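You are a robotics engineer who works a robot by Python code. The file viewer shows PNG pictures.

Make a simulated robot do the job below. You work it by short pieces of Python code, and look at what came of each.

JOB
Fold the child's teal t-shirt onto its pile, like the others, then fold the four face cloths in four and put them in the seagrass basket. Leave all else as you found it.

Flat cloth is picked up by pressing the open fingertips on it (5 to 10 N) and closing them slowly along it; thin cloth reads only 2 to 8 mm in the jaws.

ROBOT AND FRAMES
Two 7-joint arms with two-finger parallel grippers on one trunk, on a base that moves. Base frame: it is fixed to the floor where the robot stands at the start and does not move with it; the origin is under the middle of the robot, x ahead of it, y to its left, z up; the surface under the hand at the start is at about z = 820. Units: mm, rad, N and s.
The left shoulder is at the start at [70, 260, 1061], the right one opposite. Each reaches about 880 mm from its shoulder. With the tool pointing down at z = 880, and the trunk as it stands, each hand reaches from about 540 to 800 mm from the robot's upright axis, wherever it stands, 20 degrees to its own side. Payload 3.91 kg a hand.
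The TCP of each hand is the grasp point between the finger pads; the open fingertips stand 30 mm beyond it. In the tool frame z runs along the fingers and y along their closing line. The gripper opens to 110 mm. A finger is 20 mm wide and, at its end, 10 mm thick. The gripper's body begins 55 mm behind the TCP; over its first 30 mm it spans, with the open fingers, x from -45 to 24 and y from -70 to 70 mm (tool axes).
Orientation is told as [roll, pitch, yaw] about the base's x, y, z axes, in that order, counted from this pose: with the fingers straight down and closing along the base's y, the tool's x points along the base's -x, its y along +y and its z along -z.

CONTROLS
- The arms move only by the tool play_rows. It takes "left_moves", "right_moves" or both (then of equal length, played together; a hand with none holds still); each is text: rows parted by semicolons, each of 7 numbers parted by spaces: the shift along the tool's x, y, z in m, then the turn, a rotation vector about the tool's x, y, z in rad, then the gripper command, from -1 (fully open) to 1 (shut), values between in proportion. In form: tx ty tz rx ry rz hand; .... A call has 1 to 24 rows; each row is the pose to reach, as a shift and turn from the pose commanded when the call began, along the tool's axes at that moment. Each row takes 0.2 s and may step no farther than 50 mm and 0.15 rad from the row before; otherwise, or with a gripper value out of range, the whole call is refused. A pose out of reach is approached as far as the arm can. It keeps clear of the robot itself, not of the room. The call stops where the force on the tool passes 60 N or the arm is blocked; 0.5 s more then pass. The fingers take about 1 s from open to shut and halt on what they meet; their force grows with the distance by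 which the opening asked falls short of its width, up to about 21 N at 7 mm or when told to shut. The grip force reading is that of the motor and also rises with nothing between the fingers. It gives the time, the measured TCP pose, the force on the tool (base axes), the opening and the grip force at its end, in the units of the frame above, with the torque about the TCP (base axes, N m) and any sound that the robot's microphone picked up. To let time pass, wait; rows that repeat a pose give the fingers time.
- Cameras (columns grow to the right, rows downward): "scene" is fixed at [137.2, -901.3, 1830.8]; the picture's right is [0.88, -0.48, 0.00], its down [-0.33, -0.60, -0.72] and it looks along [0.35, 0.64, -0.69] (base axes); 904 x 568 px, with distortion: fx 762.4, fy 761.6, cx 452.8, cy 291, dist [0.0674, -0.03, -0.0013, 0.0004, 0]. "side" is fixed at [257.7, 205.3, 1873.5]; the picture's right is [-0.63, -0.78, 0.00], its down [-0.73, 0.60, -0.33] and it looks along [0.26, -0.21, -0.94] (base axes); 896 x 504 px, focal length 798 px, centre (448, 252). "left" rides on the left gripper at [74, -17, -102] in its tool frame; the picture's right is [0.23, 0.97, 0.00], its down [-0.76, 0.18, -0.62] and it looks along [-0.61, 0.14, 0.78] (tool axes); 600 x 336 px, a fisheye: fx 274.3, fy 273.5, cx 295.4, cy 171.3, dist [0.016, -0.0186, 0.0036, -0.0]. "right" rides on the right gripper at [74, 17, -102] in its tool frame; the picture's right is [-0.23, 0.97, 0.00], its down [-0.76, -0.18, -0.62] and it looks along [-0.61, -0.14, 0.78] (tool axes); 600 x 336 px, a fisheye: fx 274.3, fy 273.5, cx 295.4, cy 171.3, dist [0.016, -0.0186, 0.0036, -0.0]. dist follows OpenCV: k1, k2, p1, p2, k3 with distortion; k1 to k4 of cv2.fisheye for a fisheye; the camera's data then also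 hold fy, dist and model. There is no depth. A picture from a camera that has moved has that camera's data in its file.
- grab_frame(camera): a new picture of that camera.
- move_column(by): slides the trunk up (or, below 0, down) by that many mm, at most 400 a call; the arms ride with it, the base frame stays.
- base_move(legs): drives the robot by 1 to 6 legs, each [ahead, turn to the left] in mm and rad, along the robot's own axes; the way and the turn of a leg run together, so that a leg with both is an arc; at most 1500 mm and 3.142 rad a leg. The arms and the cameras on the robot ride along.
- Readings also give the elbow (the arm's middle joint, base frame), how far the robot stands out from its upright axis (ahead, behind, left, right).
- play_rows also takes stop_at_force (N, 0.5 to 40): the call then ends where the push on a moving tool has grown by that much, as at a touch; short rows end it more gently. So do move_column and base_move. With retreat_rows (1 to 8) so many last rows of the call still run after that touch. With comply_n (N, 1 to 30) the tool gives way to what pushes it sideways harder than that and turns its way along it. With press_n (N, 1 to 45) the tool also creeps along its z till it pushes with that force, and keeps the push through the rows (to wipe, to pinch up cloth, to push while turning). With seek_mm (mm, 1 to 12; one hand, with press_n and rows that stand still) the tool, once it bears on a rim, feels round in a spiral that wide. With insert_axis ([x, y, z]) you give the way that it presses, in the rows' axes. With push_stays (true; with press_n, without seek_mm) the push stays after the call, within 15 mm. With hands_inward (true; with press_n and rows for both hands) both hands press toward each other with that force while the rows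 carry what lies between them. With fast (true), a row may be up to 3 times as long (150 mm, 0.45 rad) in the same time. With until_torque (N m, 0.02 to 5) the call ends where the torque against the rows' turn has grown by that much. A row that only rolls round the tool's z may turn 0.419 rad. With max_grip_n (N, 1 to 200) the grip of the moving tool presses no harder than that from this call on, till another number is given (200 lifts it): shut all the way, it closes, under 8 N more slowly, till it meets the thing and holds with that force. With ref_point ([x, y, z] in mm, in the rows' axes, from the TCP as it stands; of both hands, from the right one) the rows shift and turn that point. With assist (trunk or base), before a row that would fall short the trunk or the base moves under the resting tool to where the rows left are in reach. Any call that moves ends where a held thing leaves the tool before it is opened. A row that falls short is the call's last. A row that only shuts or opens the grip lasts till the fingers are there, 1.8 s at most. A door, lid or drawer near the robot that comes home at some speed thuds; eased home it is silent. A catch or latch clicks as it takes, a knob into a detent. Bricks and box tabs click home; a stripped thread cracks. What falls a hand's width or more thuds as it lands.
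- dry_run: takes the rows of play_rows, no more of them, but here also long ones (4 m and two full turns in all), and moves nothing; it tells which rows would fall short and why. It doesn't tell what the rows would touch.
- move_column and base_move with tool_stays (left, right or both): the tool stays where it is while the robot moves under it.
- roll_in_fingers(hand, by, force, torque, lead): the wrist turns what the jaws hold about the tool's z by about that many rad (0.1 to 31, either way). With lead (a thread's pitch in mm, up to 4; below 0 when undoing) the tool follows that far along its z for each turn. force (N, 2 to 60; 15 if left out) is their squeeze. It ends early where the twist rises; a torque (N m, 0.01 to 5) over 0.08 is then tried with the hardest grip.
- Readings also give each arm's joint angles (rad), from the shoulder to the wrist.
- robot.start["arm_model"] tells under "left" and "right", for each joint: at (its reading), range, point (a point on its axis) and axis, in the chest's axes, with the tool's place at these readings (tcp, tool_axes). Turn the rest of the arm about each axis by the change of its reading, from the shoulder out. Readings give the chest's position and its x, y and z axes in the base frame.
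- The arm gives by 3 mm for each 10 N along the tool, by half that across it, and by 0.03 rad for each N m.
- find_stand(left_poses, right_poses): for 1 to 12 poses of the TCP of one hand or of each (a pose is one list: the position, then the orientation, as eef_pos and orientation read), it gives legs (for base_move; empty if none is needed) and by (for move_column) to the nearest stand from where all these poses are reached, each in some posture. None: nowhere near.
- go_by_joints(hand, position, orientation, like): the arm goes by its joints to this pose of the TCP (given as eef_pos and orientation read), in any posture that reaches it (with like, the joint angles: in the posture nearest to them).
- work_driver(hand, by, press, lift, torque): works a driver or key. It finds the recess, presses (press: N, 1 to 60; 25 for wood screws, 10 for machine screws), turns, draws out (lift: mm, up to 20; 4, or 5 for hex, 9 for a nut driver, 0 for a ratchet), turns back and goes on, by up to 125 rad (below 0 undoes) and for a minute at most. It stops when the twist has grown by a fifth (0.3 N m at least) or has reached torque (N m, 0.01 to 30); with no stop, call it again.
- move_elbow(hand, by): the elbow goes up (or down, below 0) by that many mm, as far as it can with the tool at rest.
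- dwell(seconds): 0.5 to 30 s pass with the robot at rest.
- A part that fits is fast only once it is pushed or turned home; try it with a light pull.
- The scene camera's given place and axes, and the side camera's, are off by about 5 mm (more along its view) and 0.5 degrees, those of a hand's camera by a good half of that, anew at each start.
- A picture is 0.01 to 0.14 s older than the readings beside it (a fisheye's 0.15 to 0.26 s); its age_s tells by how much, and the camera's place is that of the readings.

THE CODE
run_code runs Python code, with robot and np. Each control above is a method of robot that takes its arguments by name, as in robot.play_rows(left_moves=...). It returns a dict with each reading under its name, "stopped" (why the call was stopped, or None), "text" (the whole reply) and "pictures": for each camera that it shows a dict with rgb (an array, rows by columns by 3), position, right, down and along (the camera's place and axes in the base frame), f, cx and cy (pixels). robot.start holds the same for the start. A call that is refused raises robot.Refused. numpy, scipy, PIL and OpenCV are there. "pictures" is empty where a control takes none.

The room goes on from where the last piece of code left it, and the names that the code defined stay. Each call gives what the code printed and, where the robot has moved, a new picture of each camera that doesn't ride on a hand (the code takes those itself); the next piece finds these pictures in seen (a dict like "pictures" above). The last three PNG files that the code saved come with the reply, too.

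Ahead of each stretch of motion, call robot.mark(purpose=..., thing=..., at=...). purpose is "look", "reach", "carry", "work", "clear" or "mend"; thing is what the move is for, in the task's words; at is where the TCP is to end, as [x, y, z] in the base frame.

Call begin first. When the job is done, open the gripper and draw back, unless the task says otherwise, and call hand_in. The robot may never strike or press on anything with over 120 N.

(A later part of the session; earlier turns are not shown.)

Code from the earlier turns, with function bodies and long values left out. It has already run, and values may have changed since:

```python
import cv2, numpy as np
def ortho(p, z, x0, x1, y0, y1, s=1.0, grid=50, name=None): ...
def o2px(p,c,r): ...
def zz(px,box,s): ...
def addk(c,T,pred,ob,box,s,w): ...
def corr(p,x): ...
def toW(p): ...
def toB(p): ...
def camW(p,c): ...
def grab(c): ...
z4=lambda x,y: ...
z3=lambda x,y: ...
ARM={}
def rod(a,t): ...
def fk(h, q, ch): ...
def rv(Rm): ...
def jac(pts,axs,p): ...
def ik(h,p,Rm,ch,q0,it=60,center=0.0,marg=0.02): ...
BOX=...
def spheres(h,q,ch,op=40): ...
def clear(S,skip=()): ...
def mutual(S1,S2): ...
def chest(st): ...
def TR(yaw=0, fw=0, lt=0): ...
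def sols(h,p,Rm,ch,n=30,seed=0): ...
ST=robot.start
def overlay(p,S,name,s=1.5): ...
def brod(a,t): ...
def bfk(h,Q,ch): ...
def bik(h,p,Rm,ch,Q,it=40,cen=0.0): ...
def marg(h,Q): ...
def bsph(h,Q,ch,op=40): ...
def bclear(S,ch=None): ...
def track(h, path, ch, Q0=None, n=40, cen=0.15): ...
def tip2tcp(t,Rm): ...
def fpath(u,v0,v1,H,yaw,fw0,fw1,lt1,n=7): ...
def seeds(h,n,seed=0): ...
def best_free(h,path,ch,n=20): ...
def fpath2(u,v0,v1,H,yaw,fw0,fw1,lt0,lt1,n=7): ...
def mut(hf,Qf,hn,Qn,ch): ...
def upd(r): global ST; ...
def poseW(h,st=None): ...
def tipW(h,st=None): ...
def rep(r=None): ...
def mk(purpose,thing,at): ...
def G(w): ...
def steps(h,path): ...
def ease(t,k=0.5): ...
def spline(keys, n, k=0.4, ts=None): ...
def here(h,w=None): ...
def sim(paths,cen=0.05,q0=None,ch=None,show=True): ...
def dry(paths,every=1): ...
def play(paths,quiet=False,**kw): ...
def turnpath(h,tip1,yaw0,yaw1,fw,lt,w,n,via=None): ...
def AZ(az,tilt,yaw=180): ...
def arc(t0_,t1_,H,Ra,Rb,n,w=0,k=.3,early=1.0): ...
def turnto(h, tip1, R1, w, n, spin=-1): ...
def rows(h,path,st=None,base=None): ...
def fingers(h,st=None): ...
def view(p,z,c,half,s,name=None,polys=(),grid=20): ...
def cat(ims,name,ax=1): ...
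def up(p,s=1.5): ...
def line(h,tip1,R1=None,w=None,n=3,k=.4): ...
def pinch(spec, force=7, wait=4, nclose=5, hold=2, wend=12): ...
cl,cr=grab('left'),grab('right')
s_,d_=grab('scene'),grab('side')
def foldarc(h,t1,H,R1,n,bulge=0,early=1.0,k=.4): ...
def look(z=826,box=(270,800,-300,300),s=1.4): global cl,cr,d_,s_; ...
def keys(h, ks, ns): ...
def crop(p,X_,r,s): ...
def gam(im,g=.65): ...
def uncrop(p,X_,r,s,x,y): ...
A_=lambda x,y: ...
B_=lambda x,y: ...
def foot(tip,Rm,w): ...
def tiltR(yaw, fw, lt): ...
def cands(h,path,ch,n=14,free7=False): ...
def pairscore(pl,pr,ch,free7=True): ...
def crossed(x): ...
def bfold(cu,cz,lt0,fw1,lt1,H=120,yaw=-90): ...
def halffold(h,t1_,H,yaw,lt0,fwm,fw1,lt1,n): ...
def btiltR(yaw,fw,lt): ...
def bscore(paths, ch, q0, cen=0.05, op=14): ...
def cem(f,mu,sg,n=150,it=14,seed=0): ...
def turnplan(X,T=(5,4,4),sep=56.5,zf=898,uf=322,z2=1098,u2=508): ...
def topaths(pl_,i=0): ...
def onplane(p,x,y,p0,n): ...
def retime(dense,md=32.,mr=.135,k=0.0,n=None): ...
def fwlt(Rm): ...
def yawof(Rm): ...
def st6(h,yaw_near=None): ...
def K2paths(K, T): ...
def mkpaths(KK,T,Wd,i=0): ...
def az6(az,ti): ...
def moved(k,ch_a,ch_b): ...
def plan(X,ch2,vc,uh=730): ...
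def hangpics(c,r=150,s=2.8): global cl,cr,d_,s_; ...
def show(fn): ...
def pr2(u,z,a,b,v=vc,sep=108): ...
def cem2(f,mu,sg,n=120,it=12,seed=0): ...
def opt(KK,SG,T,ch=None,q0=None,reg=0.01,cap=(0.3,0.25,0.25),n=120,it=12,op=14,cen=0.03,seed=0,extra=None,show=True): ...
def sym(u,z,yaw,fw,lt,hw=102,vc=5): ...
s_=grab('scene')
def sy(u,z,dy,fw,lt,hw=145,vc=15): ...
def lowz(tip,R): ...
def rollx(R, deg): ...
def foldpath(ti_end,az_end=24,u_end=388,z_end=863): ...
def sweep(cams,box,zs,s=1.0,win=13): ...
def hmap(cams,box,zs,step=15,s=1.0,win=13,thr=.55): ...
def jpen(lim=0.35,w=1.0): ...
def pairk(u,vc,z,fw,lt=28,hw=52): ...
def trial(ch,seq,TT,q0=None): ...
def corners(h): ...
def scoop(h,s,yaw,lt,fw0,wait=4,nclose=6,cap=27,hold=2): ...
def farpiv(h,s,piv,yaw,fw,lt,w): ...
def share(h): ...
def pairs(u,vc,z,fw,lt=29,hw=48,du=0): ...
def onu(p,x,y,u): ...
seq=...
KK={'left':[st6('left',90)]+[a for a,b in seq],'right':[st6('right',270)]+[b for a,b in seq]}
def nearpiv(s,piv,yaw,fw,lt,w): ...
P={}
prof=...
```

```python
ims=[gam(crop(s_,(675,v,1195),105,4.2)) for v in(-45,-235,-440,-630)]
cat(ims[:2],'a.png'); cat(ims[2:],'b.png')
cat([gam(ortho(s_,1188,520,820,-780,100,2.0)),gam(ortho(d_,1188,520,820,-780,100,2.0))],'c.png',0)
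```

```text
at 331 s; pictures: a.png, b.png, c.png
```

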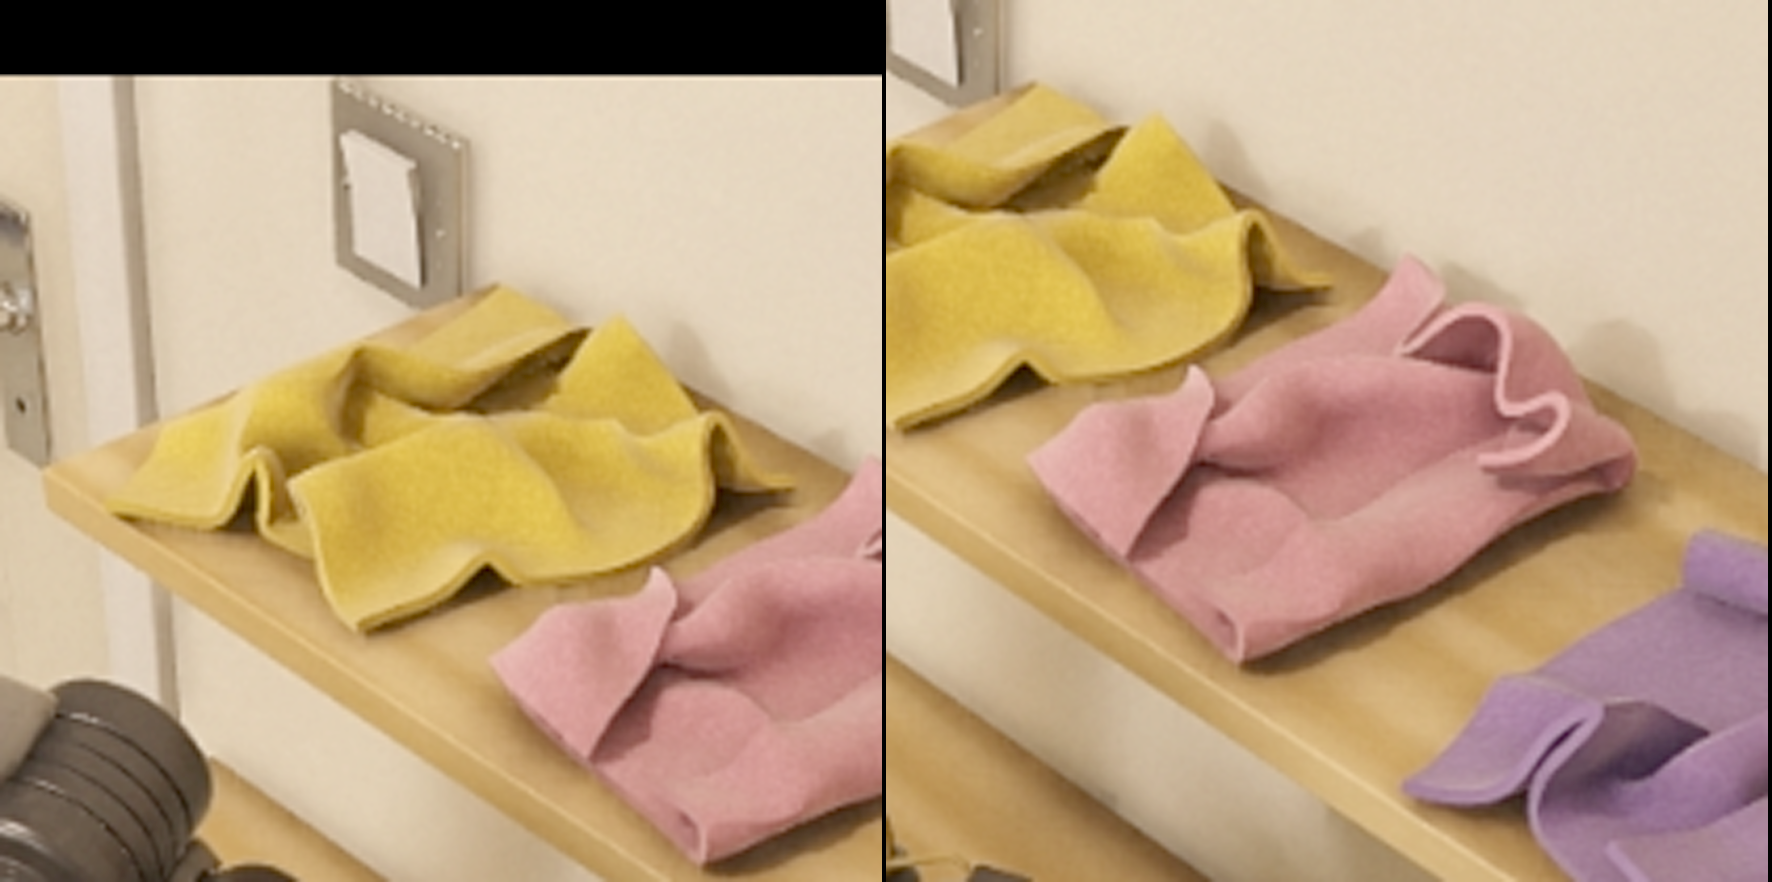

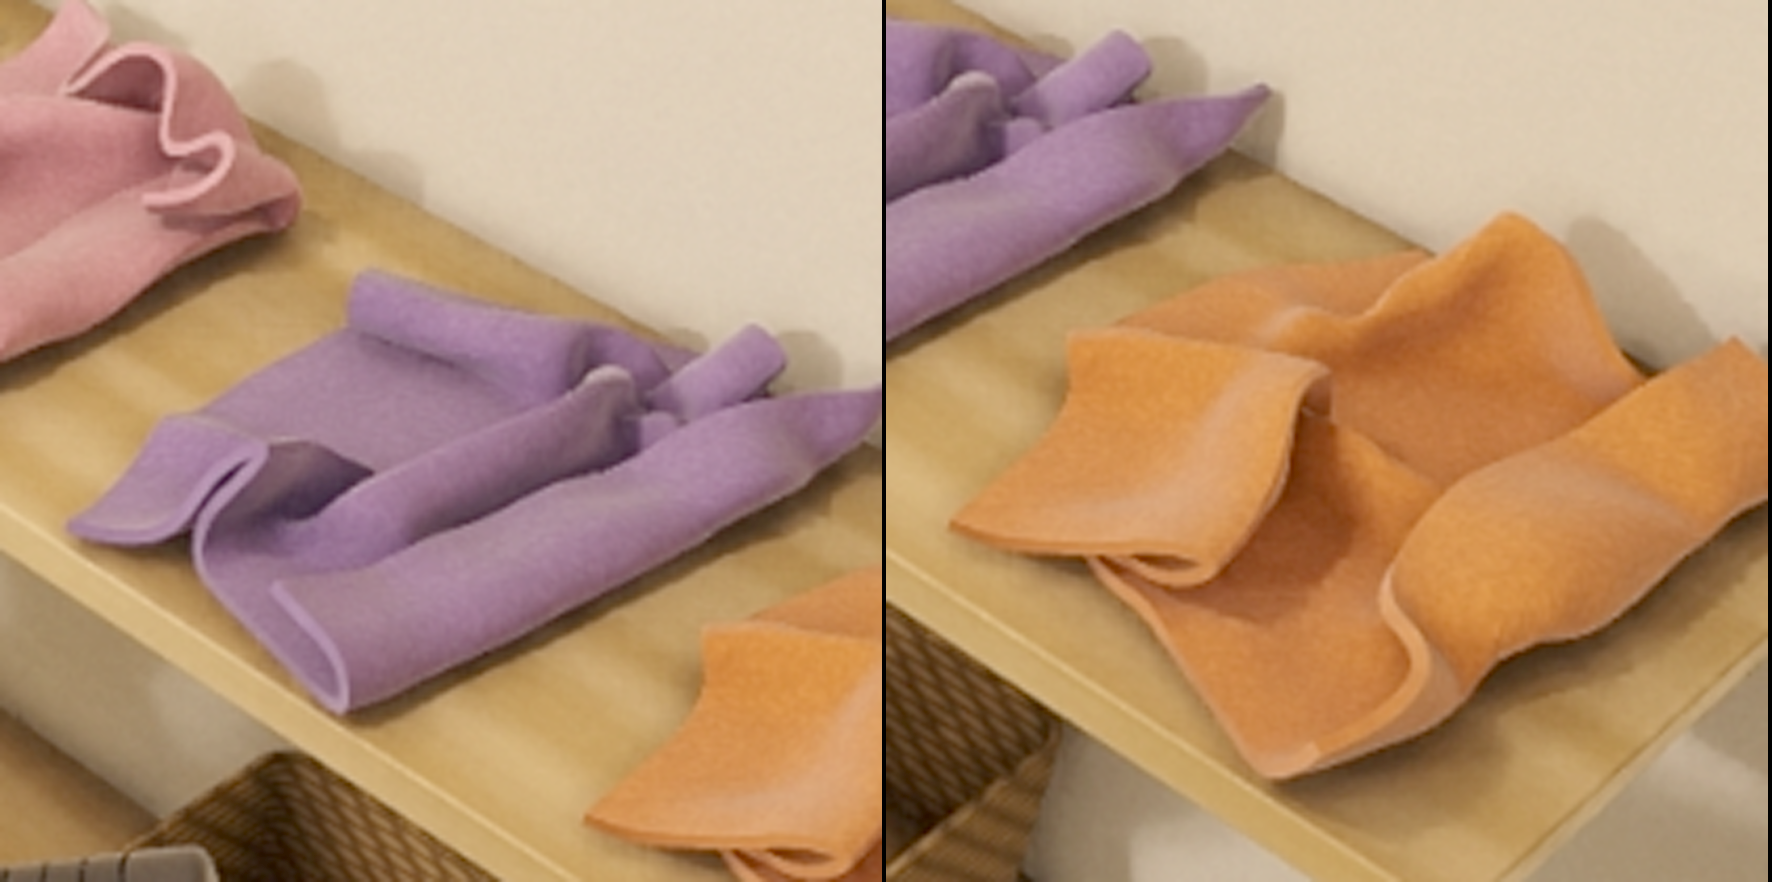

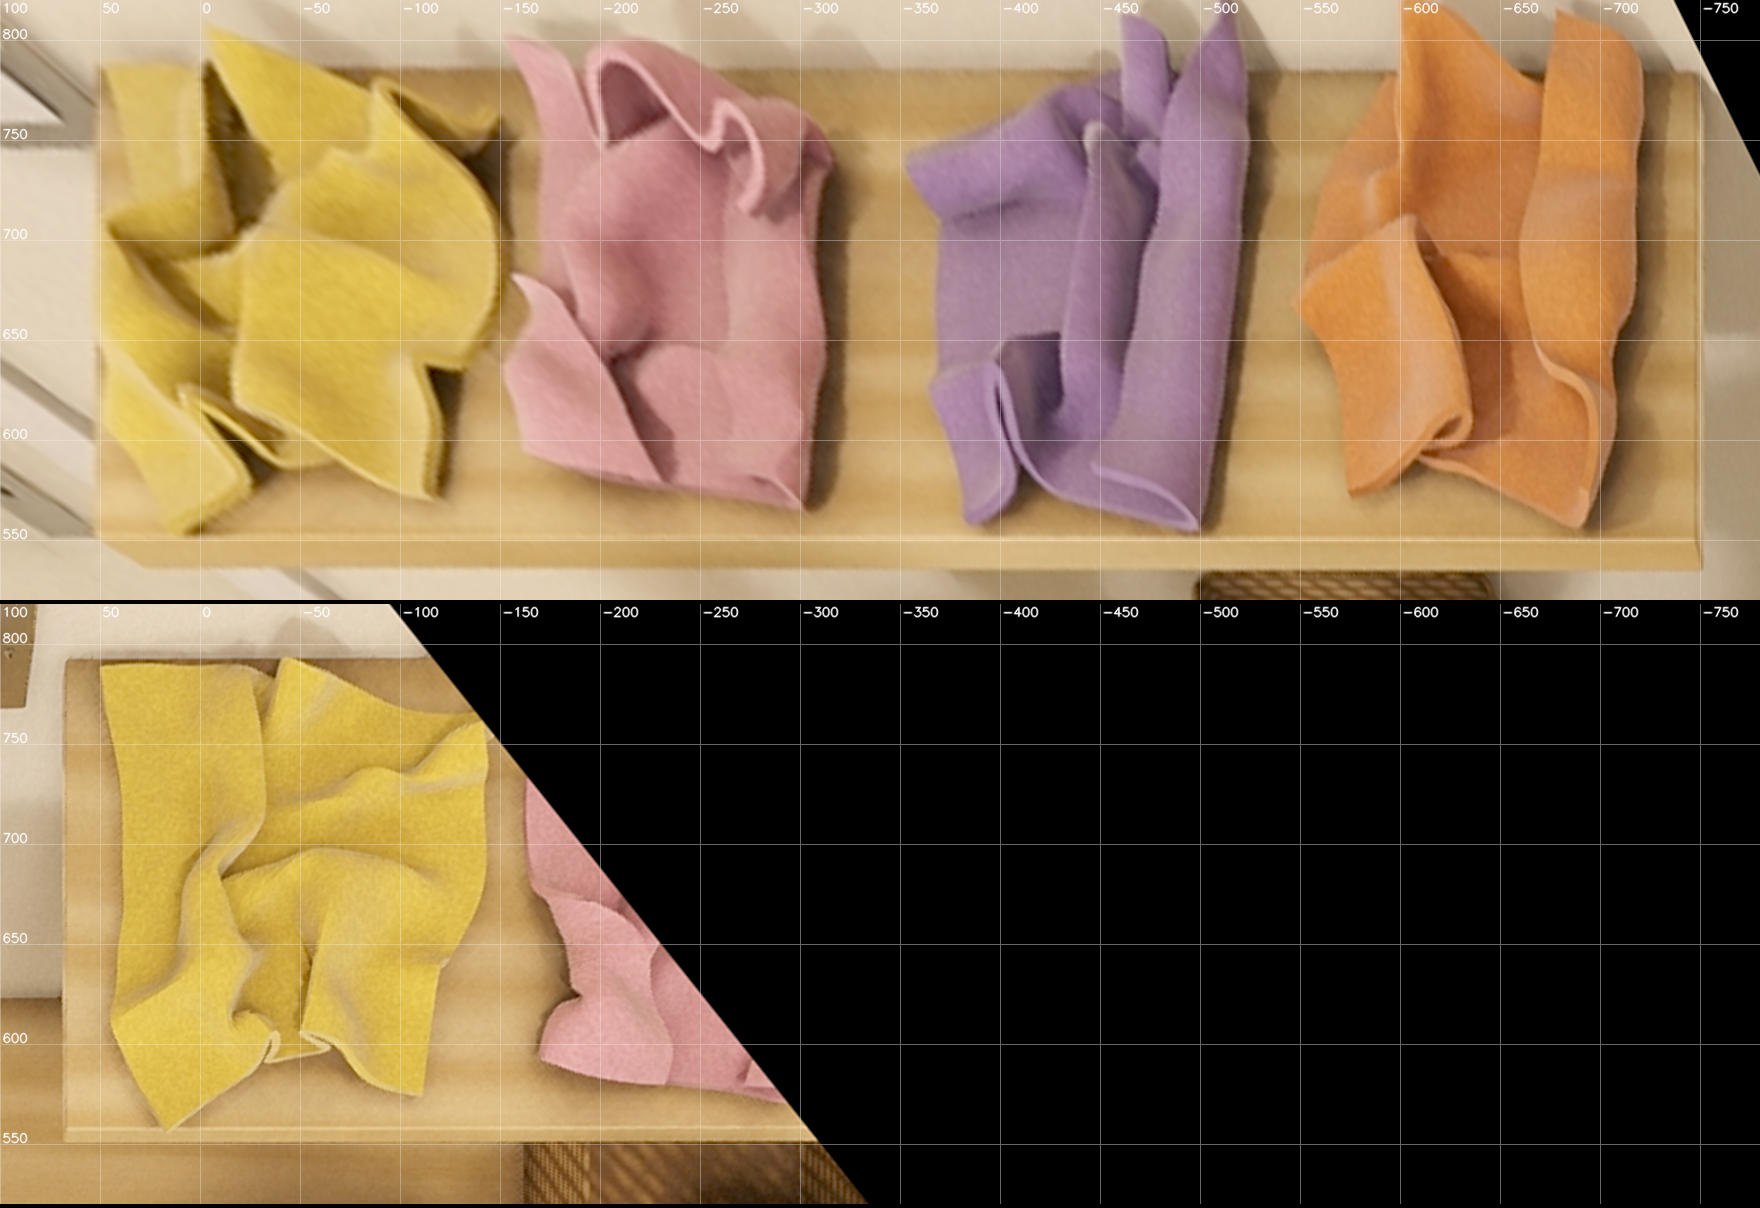

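```python
Z,Q=hmap([cl,cr,d_],(315,545,-400,-190),np.arange(870,965,1.5),step=14,win=14,thr=.4)
def ikbest(h,k,ch,q0=None):
    Rm=tiltR(*k[3:]); Qs,M,Cl,E=track(h,[(tip2tcp(np.array(k[:3],float),Rm),Rm)]*3,ch,Q0=q0 if q0 is not None else ST[h+'_joint angles'],cen=.15)
    return Qs[0,-1].round(2),M[0,-1].round(2),Cl[0,-1].round(),E[0,-1].round(1)
for zt in(1190,1270,1350,1420):
    ch=np.array([-126,-151,zt,-.03])
    print(zt,ikbest('left',[580,12,1188,110,0,-25],ch),ikbest('right',[595,-98,1188,262,0,25],ch))
```

```text
-195 -209 -223 -237 -251 -265 -279 -293 -307 -321 -335 -349 -363 -377 -391
 540    .    .    .    .    .   55   55   68   50   49   49    .    .    .    .
 526    .    .    .   49    .    .    .   77   73    .    .    .    .    .    .
 512    .    .    .    .    .   97   92   89   82    .    .    .    .    .    .
 498    .    .    .    .    .    .  100  103    .  103    .    .    .    .    .
 484    .    .    .    .    .   98  100  104  103  100    .    .    .    .    .
 470    .    .    .    .   95   97    .   97   94   97   95    .    .   52    .
 456    .    .    .    .    .   95    .    .   94   94   94   62    .    .    .
 442    .    .   58    .    .    .    .    .   95   95   94   56    .    .    .
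 428    .    .    .    .    .    .   98   97   98  100    .   49    .    .    .
 414    .    .   67    .  104  104  100  100   98   97    .  103    .    .    .
 400   76   77   71    .  104  104   98  100  101  104    .    .    .    .    .
 386   74   77    .    .  103  101   98   98  101  104    .    .    .    .    .
 372    .    .    .  101  101  101  101  101  101  103    .    .    .   97  101
 358    .    .  100  101  100  100  101  101    .    .    .    .    .   97   91
 344    .   85    .    .    .   95   97   98    .    .    .    .    .    .    .
 330    .    .    .    .    .    .    .    .    .    .  104    .    .    .    .
 316   55   56    .    .    .    .    .   94    .    .  106  112  110    .   65
1190 (array([ 2.2 ,  0.17, -2.56,  0.8 , -0.53,  1.36, -1.51]), np.float64(0.01), np.float64(-11.0), np.float64(15.6)) (array([ 2.35, -0.05, -2.43,  1.15,  0.02,  1.07, -1.01]), np.float64(0.14), np.float64(68.0), np.float64(128.1))
1270 (array([ 2.03,  0.15, -2.4 ,  0.68, -1.01,  1.22, -1.96]), np.float64(0.17), np.float64(-11.0), np.float64(0.0)) (array([ 2.08, -0.01, -2.56,  0.88,  1.  ,  1.18, -0.1 ]), np.float64(0.01), np.float64(89.0), np.float64(208.1))
1350 (array([ 1.91,  0.23, -2.22,  0.8 , -1.01,  0.97, -1.97]), np.float64(0.35), np.float64(-11.0), np.float64(0.0)) (array([ 1.75, -0.33, -2.56,  0.24, -0.36,  1.34, -1.43]), np.float64(0.01), np.float64(-11.0), np.float64(15.5))
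1420 (array([ 1.8 ,  0.27, -2.16,  0.83, -0.95,  0.85, -1.96]), np.float64(0.41), np.float64(-11.0), np.float64(0.0)) (array([ 1.63, -0.34, -2.56,  0.21, -0.39,  1.25, -1.5 ]), np.float64(0.01), np.float64(-11.0), np.float64(14.7))
at 331 s; pictures: none, as the robot has not moved
```

```python
def azk(p,az,ti,yaw0=180): 
    f,l=az6(az,ti); return [p[0],p[1],p[2],yaw0+az,f,l]
BOX['pile']=((300,-392,821),(528,-188,925))
yb=BOX.pop('yellow')
def pscore(KK,T,ch,q0,op=26):
    s,Q=bscore(K2paths({h:np.array([KK[h]],float) for h in KK},T),ch,q0,0.03,op); return s[0].round(2),{h:Q[h][0,-1].round(2) for h in Q}
q0={h:np.array(ST[h+'_joint angles']) for h in ARM}
kA=azk((580,12,1190),-61,25); kB=azk((595,-98,1190),70,28)
for uc in(-126,-90,-50):
  for zt in(1300,1360,1420):
    ch=np.array([uc,-151,zt,-.03])
    KK={'left':[moved(st6('left',90),chest(ST),ch),azk((470,-60,1240),-65,28),azk((560,15,1250),-61,25),kA],'right':[moved(st6('right',270),chest(ST),ch),azk((470,-260,1240),75,28),azk((570,-105,1250),70,28),kB]}
    print(uc,zt,*pscore(KK,[8,5,3],ch,q0))
```

```text
-126 1300 [ 0.68 -0.02  0.28 -0.08  0.59] {'left': array([ 2.02,  0.39, -2.01,  1.12, -1.04,  0.59, -1.7 ]), 'right': array([ 1.92, -0.26, -2.29,  0.48, -0.73,  1.01, -1.53])}
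-126 1360 [ 0.81 -0.05  0.35 -0.14  0.59] {'left': array([ 1.91,  0.42, -1.98,  1.18, -0.98,  0.48, -1.69]), 'right': array([ 1.83, -0.23, -2.2 ,  0.56, -0.75,  0.85, -1.58])}
-126 1420 [0.95 0.28 0.37 0.26 0.59] {'left': array([ 1.81,  0.44, -1.98,  1.2 , -0.91,  0.4 , -1.69]), 'right': array([ 1.73, -0.22, -2.18,  0.57, -0.72,  0.75, -1.62])}
-90 1300 [ 0.66 -0.13  0.59 -0.19  0.59] {'left': array([ 2.04,  0.48, -1.94,  1.35, -1.05,  0.49, -1.59]), 'right': array([ 1.98, -0.11, -2.06,  0.86, -0.83,  0.73, -1.51])}
-90 1360 [ 0.79 -0.24  0.64 -0.24  0.59] {'left': array([ 1.93,  0.51, -1.93,  1.4 , -0.98,  0.38, -1.59]), 'right': array([ 1.89, -0.08, -2.04,  0.92, -0.79,  0.6 , -1.52])}
-90 1420 [0.93 0.24 0.65 0.24 0.59] {'left': array([ 1.82,  0.52, -1.94,  1.41, -0.92,  0.3 , -1.61]), 'right': array([ 1.78, -0.07, -2.04,  0.93, -0.75,  0.51, -1.55])}
-50 1300 [ 0.64 -0.28  0.8  -0.37  0.59] {'left': array([ 2.06,  0.57, -1.9 ,  1.56, -1.06,  0.41, -1.49]), 'right': array([ 2.02, -0.  , -1.97,  1.15, -0.82,  0.57, -1.4 ])}
-50 1360 [ 0.77 -0.24  0.83 -0.26  0.59] {'left': array([ 1.95,  0.6 , -1.9 ,  1.6 , -0.99,  0.3 , -1.49]), 'right': array([ 1.92,  0.01, -1.98,  1.19, -0.78,  0.45, -1.41])}
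-50 1420 [0.91 0.18 0.83 0.18 0.59] {'left': array([ 1.84,  0.6 , -1.92,  1.61, -0.92,  0.21, -1.52]), 'right': array([ 1.82,  0.02, -1.99,  1.2 , -0.74,  0.36, -1.44])}
at 331 s; pictures: none, as the robot has not moved
```

```python
KK={'left':[st6('left',90),[528,-200,935,92,14,-34],[490,-110,1000,104,14,-28],azk((455,-20,1055),-61,25)],'right':[st6('right',270),[530,-392,945,268,16,34],[490,-340,1020,260,14,30],azk((455,-170,1055),70,28)]}
P=mkpaths(KK,[3,4,5],[22,24,26,26]); print([steps(h,P[h]) for h in P]); o=sim(P,0.03); dry(P)
ch=chest(ST); ch2=ch+np.array([0,0,190,0])
K2={'left':[moved(KK['left'][-1],ch,ch2),azk((520,8,1255),-61,25),azk((572,15,1228),-61,25),kA],'right':[moved(KK['right'][-1],ch,ch2),azk((530,-120,1255),70,28),azk((588,-102,1228),70,28),kB]}
print(pscore(K2,[3,3,3],ch2,{h:o[h][-1] for h in o}))
for dz in(0,60,120,190): print(dz,[clear(bsph(h,o[h][-1:],ch+np.array([0,0,dz,0]),26)[0]) for h in o])
```

```text
[(np.float64(31.6), np.float64(0.067)), (np.float64(44.6), np.float64(0.047))]
left end q [ 2.02  0.6  -1.84  1.8  -1.04  0.27 -1.3 ] margin 0.43 at 11 clear 30.0 3 (30, 'shelf/w6') err 0.0 at 0
right end q [ 2.01  0.28 -1.87  1.62 -0.86  0.33 -1.32] margin 0.44 at 0 clear 24.0 0 (24, 'basketF/finger') err 0.0 at 0
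 mutual (98, 'cam/cam')
dry: every row is in reach
(array([0.85, 0.72, 0.37, 0.68, 0.59]), {'left': array([ 1.89,  0.43, -1.99,  1.2 , -0.94,  0.46, -1.68]), 'right': array([ 1.8 , -0.22, -2.19,  0.57, -0.73,  0.81, -1.59])})
0 [(57, 'shelf/body'), (50, 'shelf/body')]
60 [(63, 'shelf/body'), (55, 'shelf/body')]
120 [(98, 'shelf/body'), (88, 'shelf/body')]
190 [(153, 'shelf/body'), (144, 'shelf/body')]
at 331 s; pictures: scene, side
```

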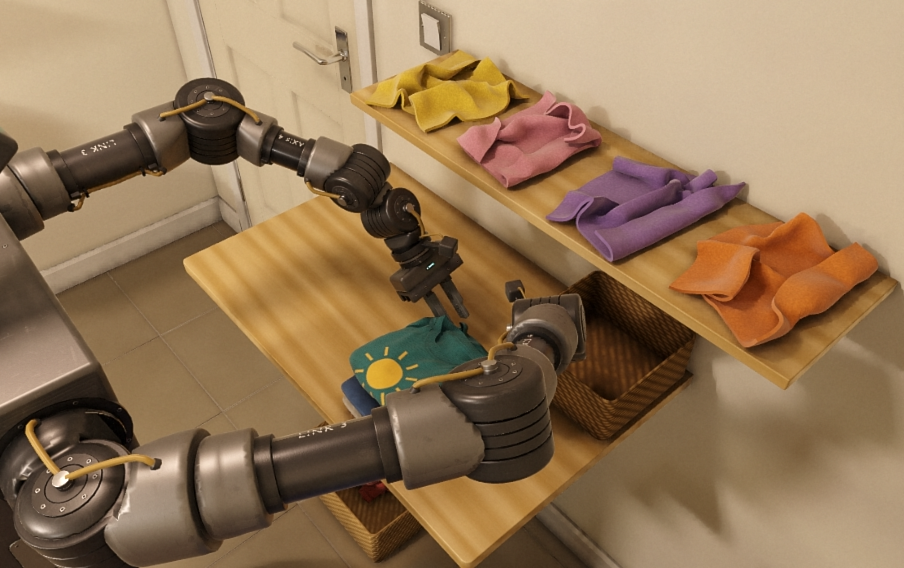

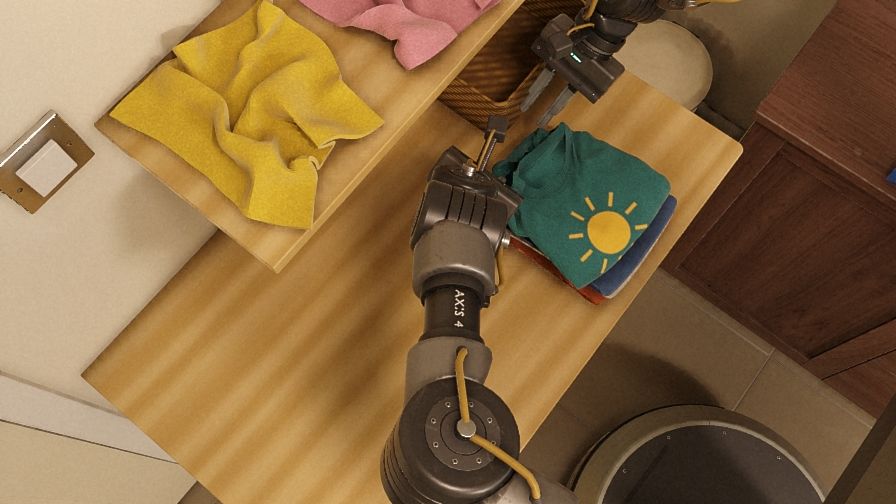

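```python
mk('clear','teal t-shirt on its pile',tip2tcp(*P['left'][-1][:2]))
play(P)
look(900,(280,570,-440,-150),2.6)
cat([gam(crop(s_,(420,-290,890),110,4)),gam(crop(d_,(420,-290,890),110,4))],'c.png')
```

```text
t 334.2 stopped None chest [-125.7 -151.3 1189.5] -1.7
  left tip [ 454.4  -17.7 1054.7] z [ 0.21 -0.37 -0.9 ] y [-0.87 -0.49 -0.  ] op 25.4 gf 0.0 F [0.9 0.5 0.5] q [ 2.03  0.61 -1.84  1.81 -1.03  0.26 -1.29] (59, 'shelf/body')
  right tip [ 454.1 -167.9 1055.5] z [ 0.16  0.45 -0.88] y [ 0.94 -0.34 -0.  ] op 25.0 gf 0.0 F [ 0.3 -0.3 -0.3] q [ 2.03  0.28 -1.9   1.63 -0.82  0.34 -1.3 ] (51, 'shelf/body')
at 334 s; pictures: scene, side, a.png, b.png, c.png
```

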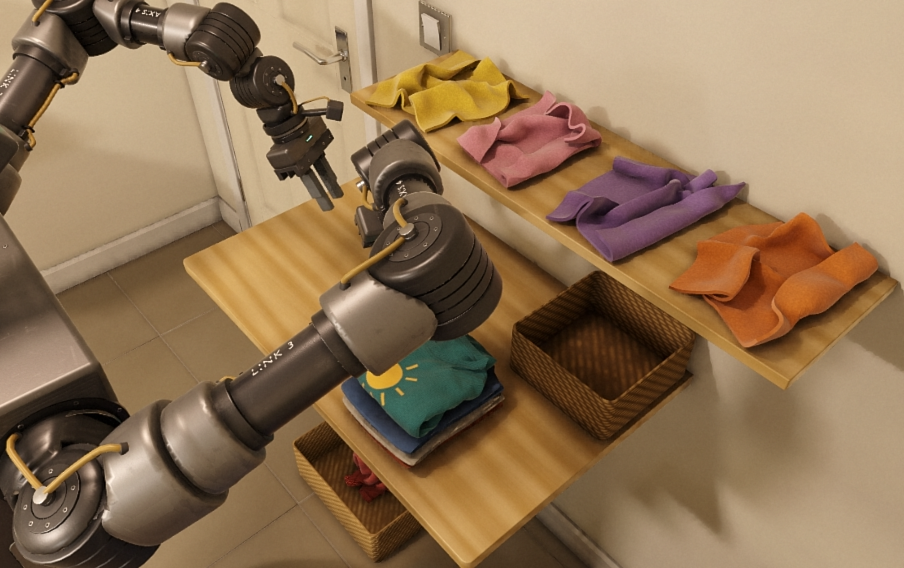

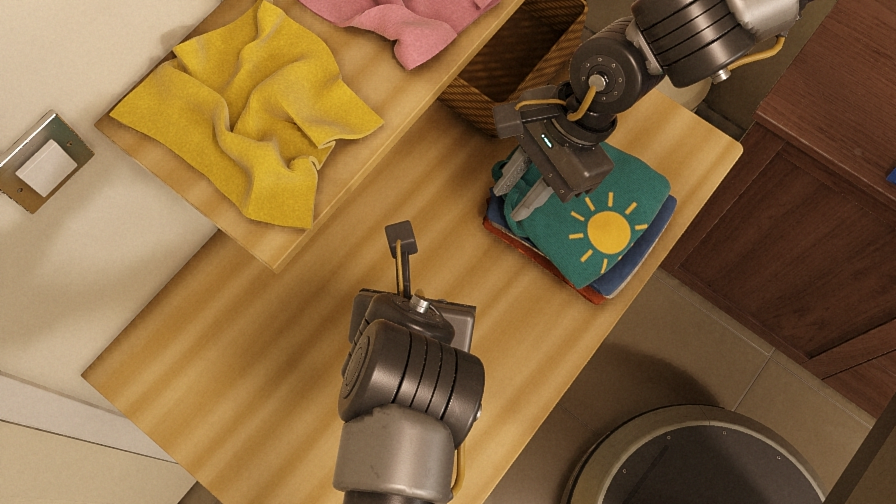

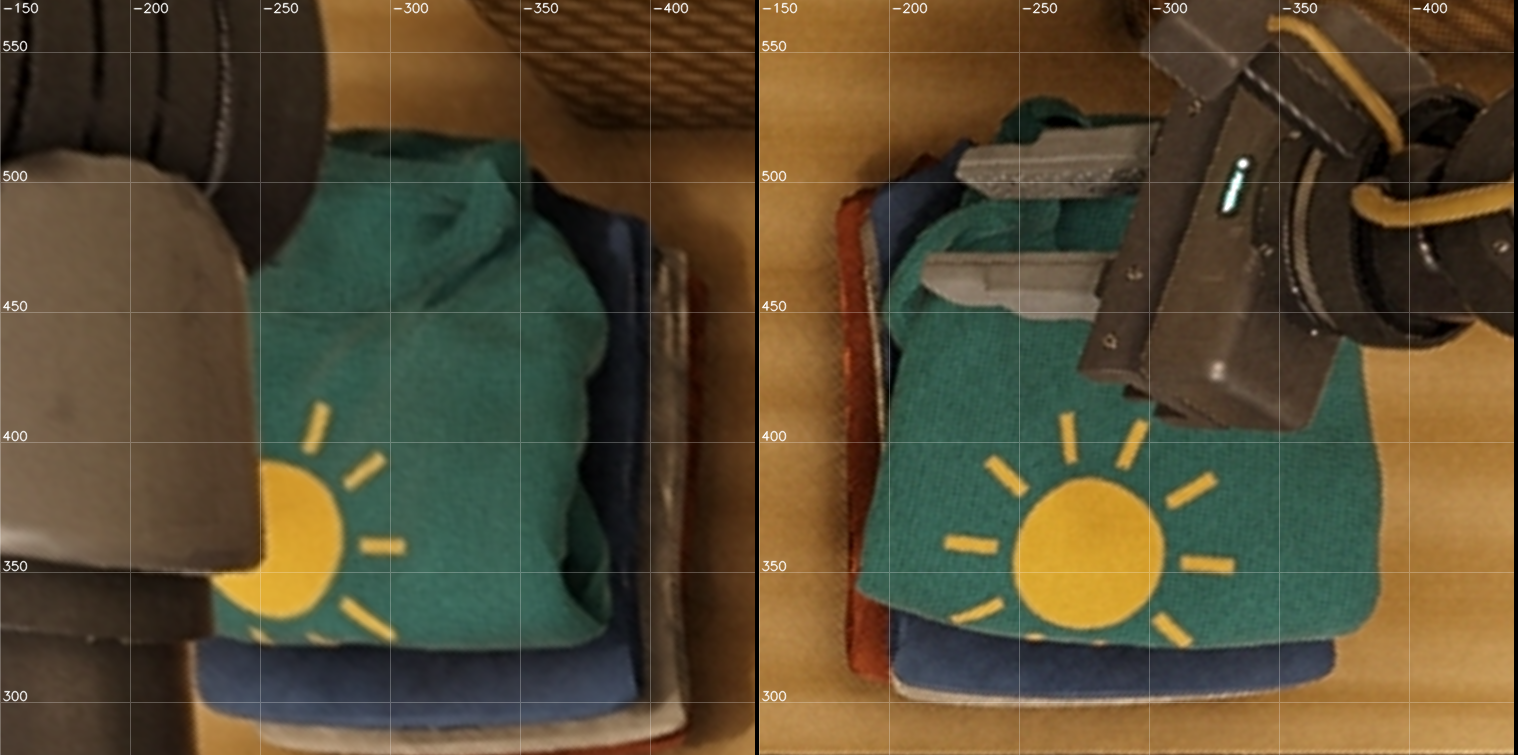

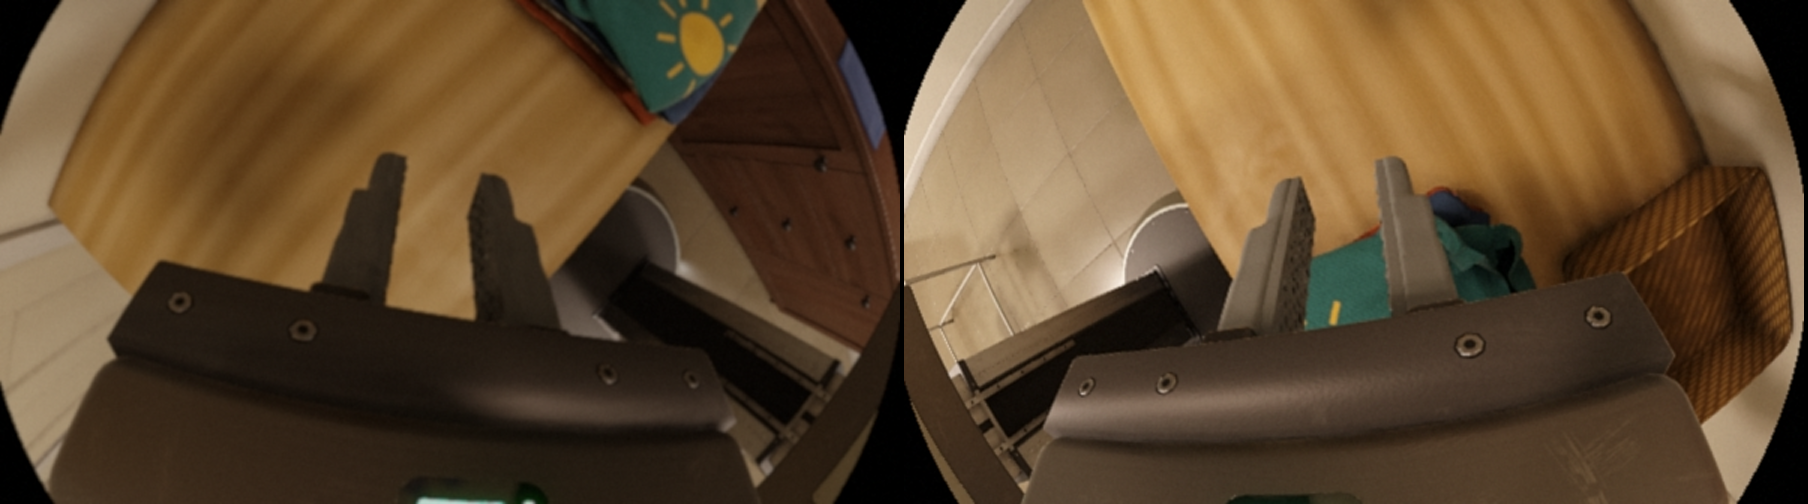

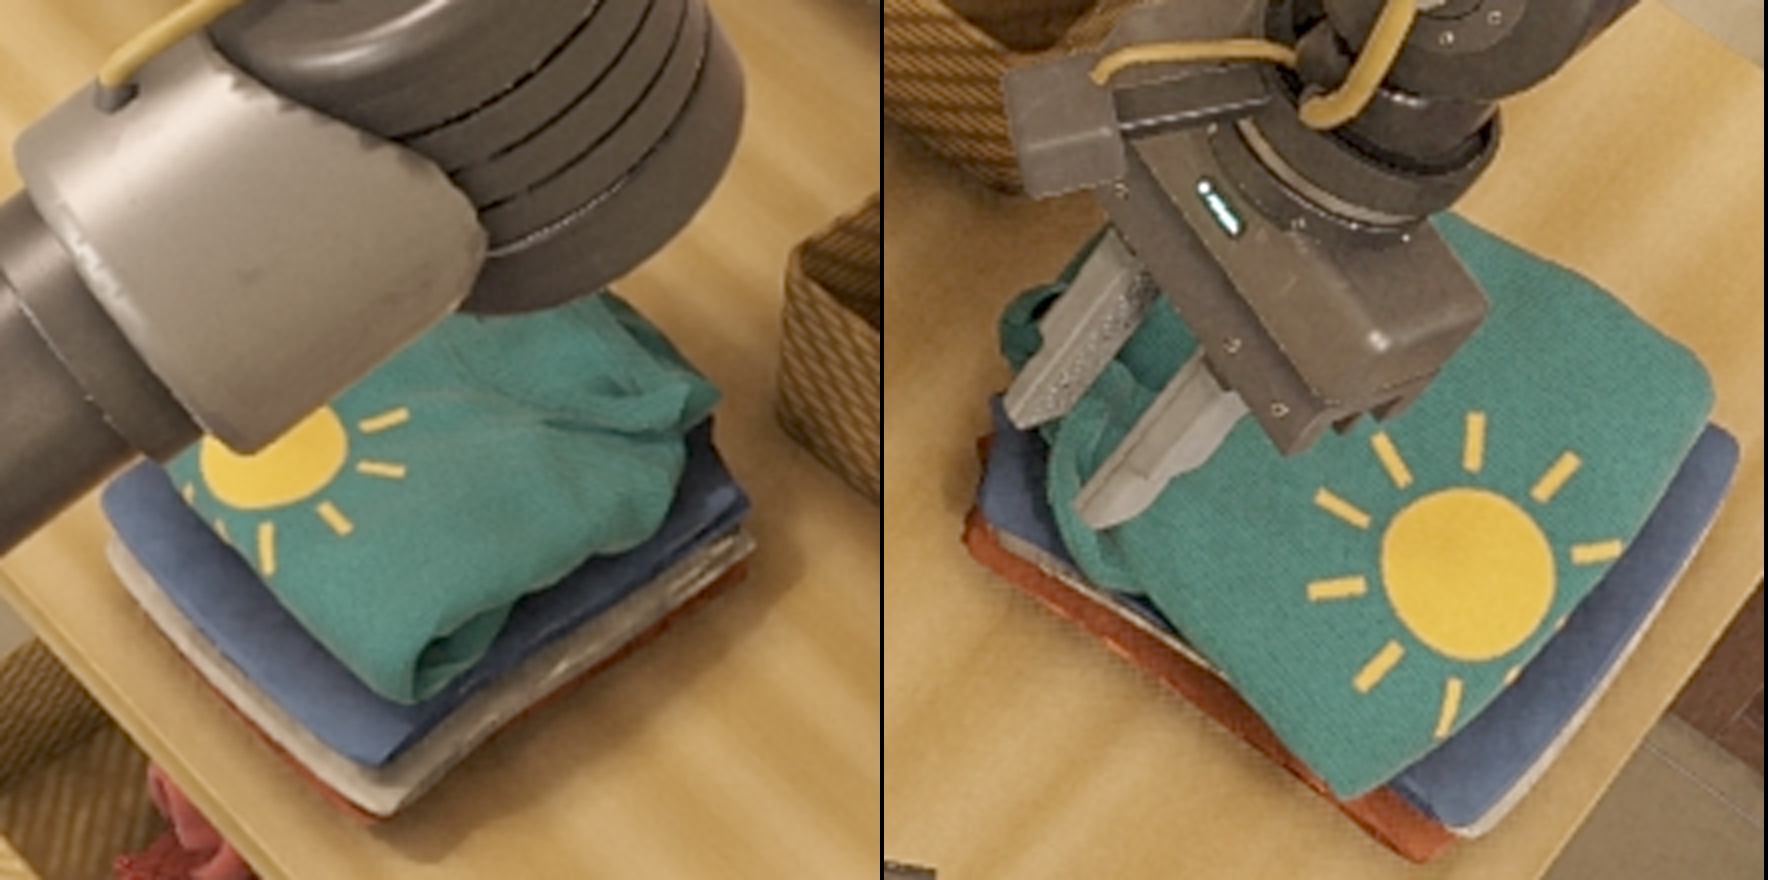

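```python
mk('reach','yellow face cloth: front corners',tip2tcp(np.array([572,15,1225.]),AZ(-61,25)))
upd(robot.move_column(by=190))
K2={'left':[st6('left',120),azk((525,6,1250),-61,25),azk((574,17,1222),-61,25)],'right':[st6('right',250),azk((535,-125,1250),70,28),azk((591,-104,1222),70,28)]}
P=mkpaths(K2,[3,4],[26,26,26]); print([steps(h,P[h]) for h in P]); sim(P,0.03); dry(P)
play(P)
ZS=1181
def shot(z,cs,half=70,s=4.2,cams=None,name='c.png'):
    global s_,d_,cl,cr
    s_,d_,cl,cr=grab('scene'),grab('side'),grab('left'),grab('right')
    pol=foot(*here('left'))+foot(*here('right')); C={'left':cl,'right':cr}
    cat([gam(view(C[h],z,c,half,s,polys=pol),.8) for h,c in cs],name); cat([up(cl),up(cr)],'b.png')
shot(1186,[('left',(590,10)),('right',(590,-100))],70,6)
```

```text
[(np.float64(29.2), np.float64(0.002)), (np.float64(35.7), np.float64(0.003))]
left end q [ 1.96  0.44 -2.01  1.23 -0.96  0.5  -1.65] margin 0.45 at 0 clear 105.0 6 (96, 'shelf/finger') err 0.0 at 6
right end q [ 1.87 -0.18 -2.18  0.65 -0.74  0.82 -1.55] margin 0.22 at 6 clear 98.0 6 (95, 'shelf/finger') err 0.0 at 6
 mutual (70, 'cam/cam')
dry: every row is in reach
t 339.9 stopped None chest [-125.8 -151.5 1379.1] -1.7
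  left tip [ 573.3   14.2 1223.4] z [ 0.21 -0.38 -0.9 ] y [-0.87 -0.49  0.  ] op 25.4 gf 0.0 F [0.9 0.5 0.4] q [ 1.95  0.44 -1.98  1.22 -0.98  0.49 -1.66] (97, 'shelf/finger')
  right tip [ 590.8 -106.5 1222.6] z [ 0.17  0.44 -0.88] y [ 0.94 -0.35  0.  ] op 25.0 gf 0.1 F [ 0.5 -0.2 -0.2] q [ 1.88 -0.18 -2.18  0.67 -0.74  0.81 -1.55] (96, 'shelf/finger')
at 340 s; pictures: scene, side, c.png, b.png
```

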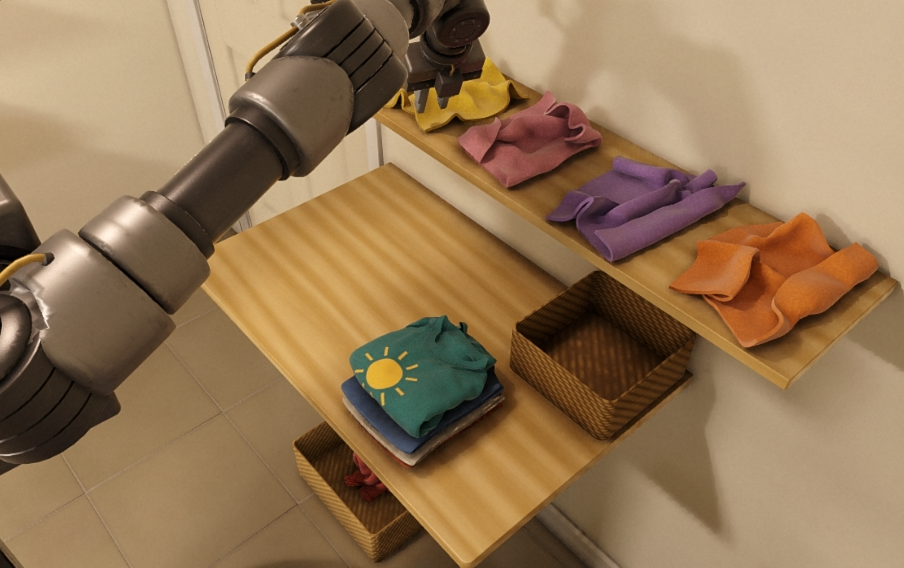

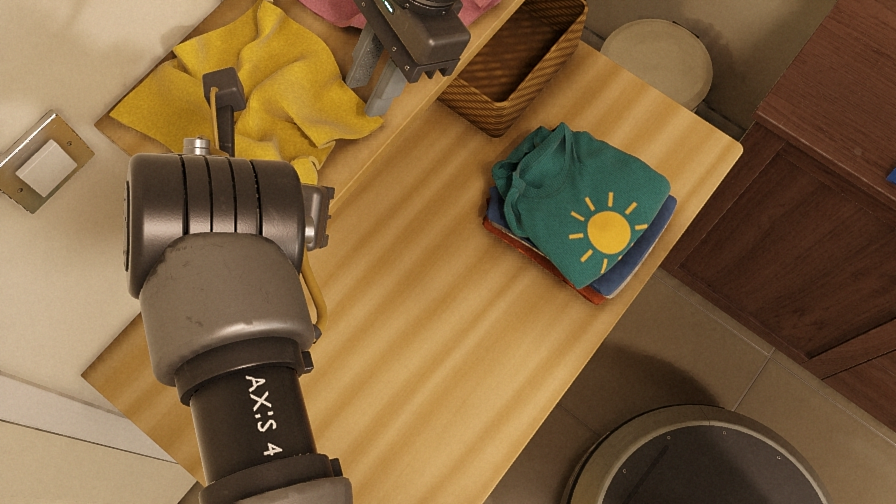

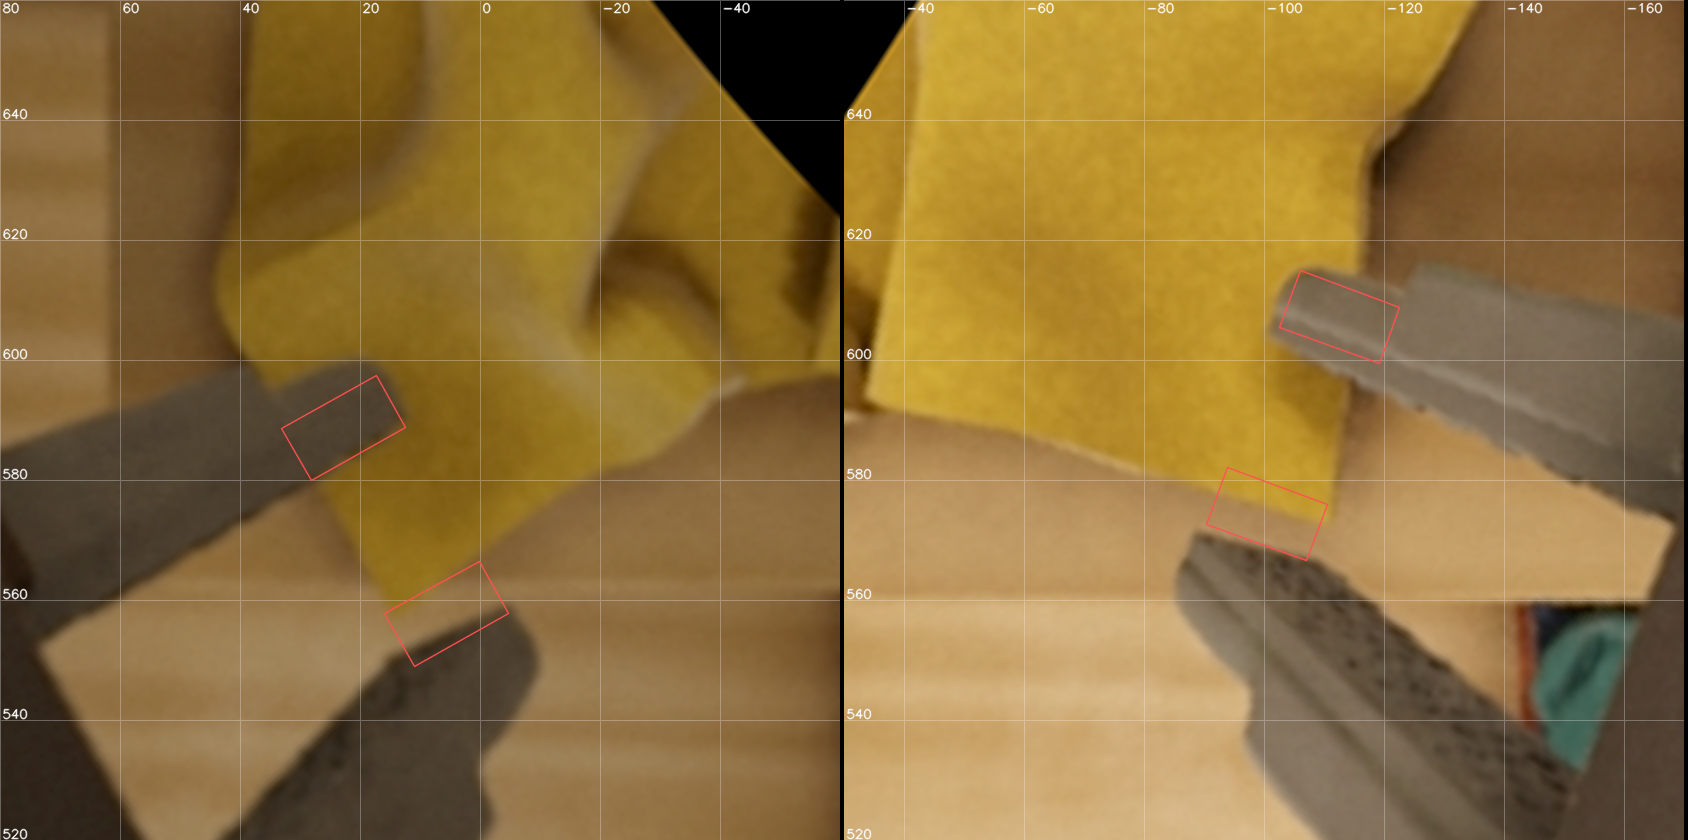

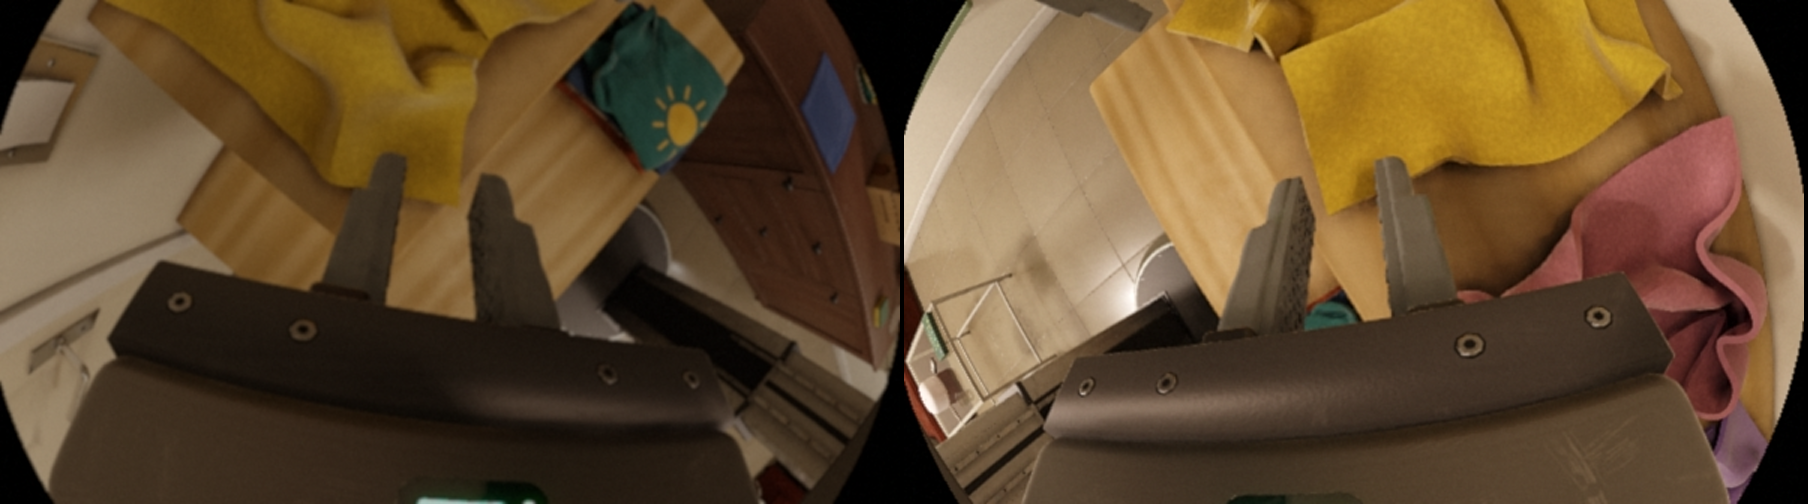

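```python
P={'left':line('left',(581,10.5,1194),AZ(-60,25),24,3),'right':line('right',(595.5,-95.5,1194.5),AZ(74,28),24,3)}
sim(P,0.03); play(P,quiet=True)
pinch({'left':0,'right':0},force=7,wait=4,nclose=4,wend=10)
for h in ARM: print(h,[(f[:,2].min()-1181).round(1) for f in foot(*here(h))])
shot(1186,[('left',(590,10)),('right',(590,-100))],70,6)
```

```text
left end q [ 1.89  0.43 -1.99  1.2  -0.94  0.46 -1.65] margin 0.5 at 0 clear 76.0 2 (68, 'shelf/finger') err 0.0 at 0
right end q [ 1.8  -0.25 -2.29  0.52 -0.65  0.92 -1.58] margin 0.16 at 2 clear 73.0 2 (67, 'shelf/finger') err 0.0 at 2
 mutual (54, 'cam/cam')
t 349.7 stopped None chest [-128.1 -151.5 1379.1] -1.7
  left tip [ 583.2    7.5 1187.3] z [ 0.21 -0.37 -0.91] y [-0.87 -0.5  -0.  ] op 7.9 gf 16.0 F [0.4 0.8 7.2] q [ 1.87  0.41 -1.99  1.18 -0.94  0.45 -1.66] (59, 'shelf/finger')
  right tip [ 594.9  -90.  1188.1] z [ 0.13  0.46 -0.88] y [ 0.96 -0.27  0.  ] op 1.3 gf 2.8 F [ 0.3 -0.1  6.6] q [ 1.78 -0.26 -2.3   0.49 -0.62  0.93 -1.57] (60, 'shelf/finger')
left [np.float64(2.1), np.float64(2.1)]
right [np.float64(2.3), np.float64(2.4)]
at 350 s; pictures: scene, side, c.png, b.png
```

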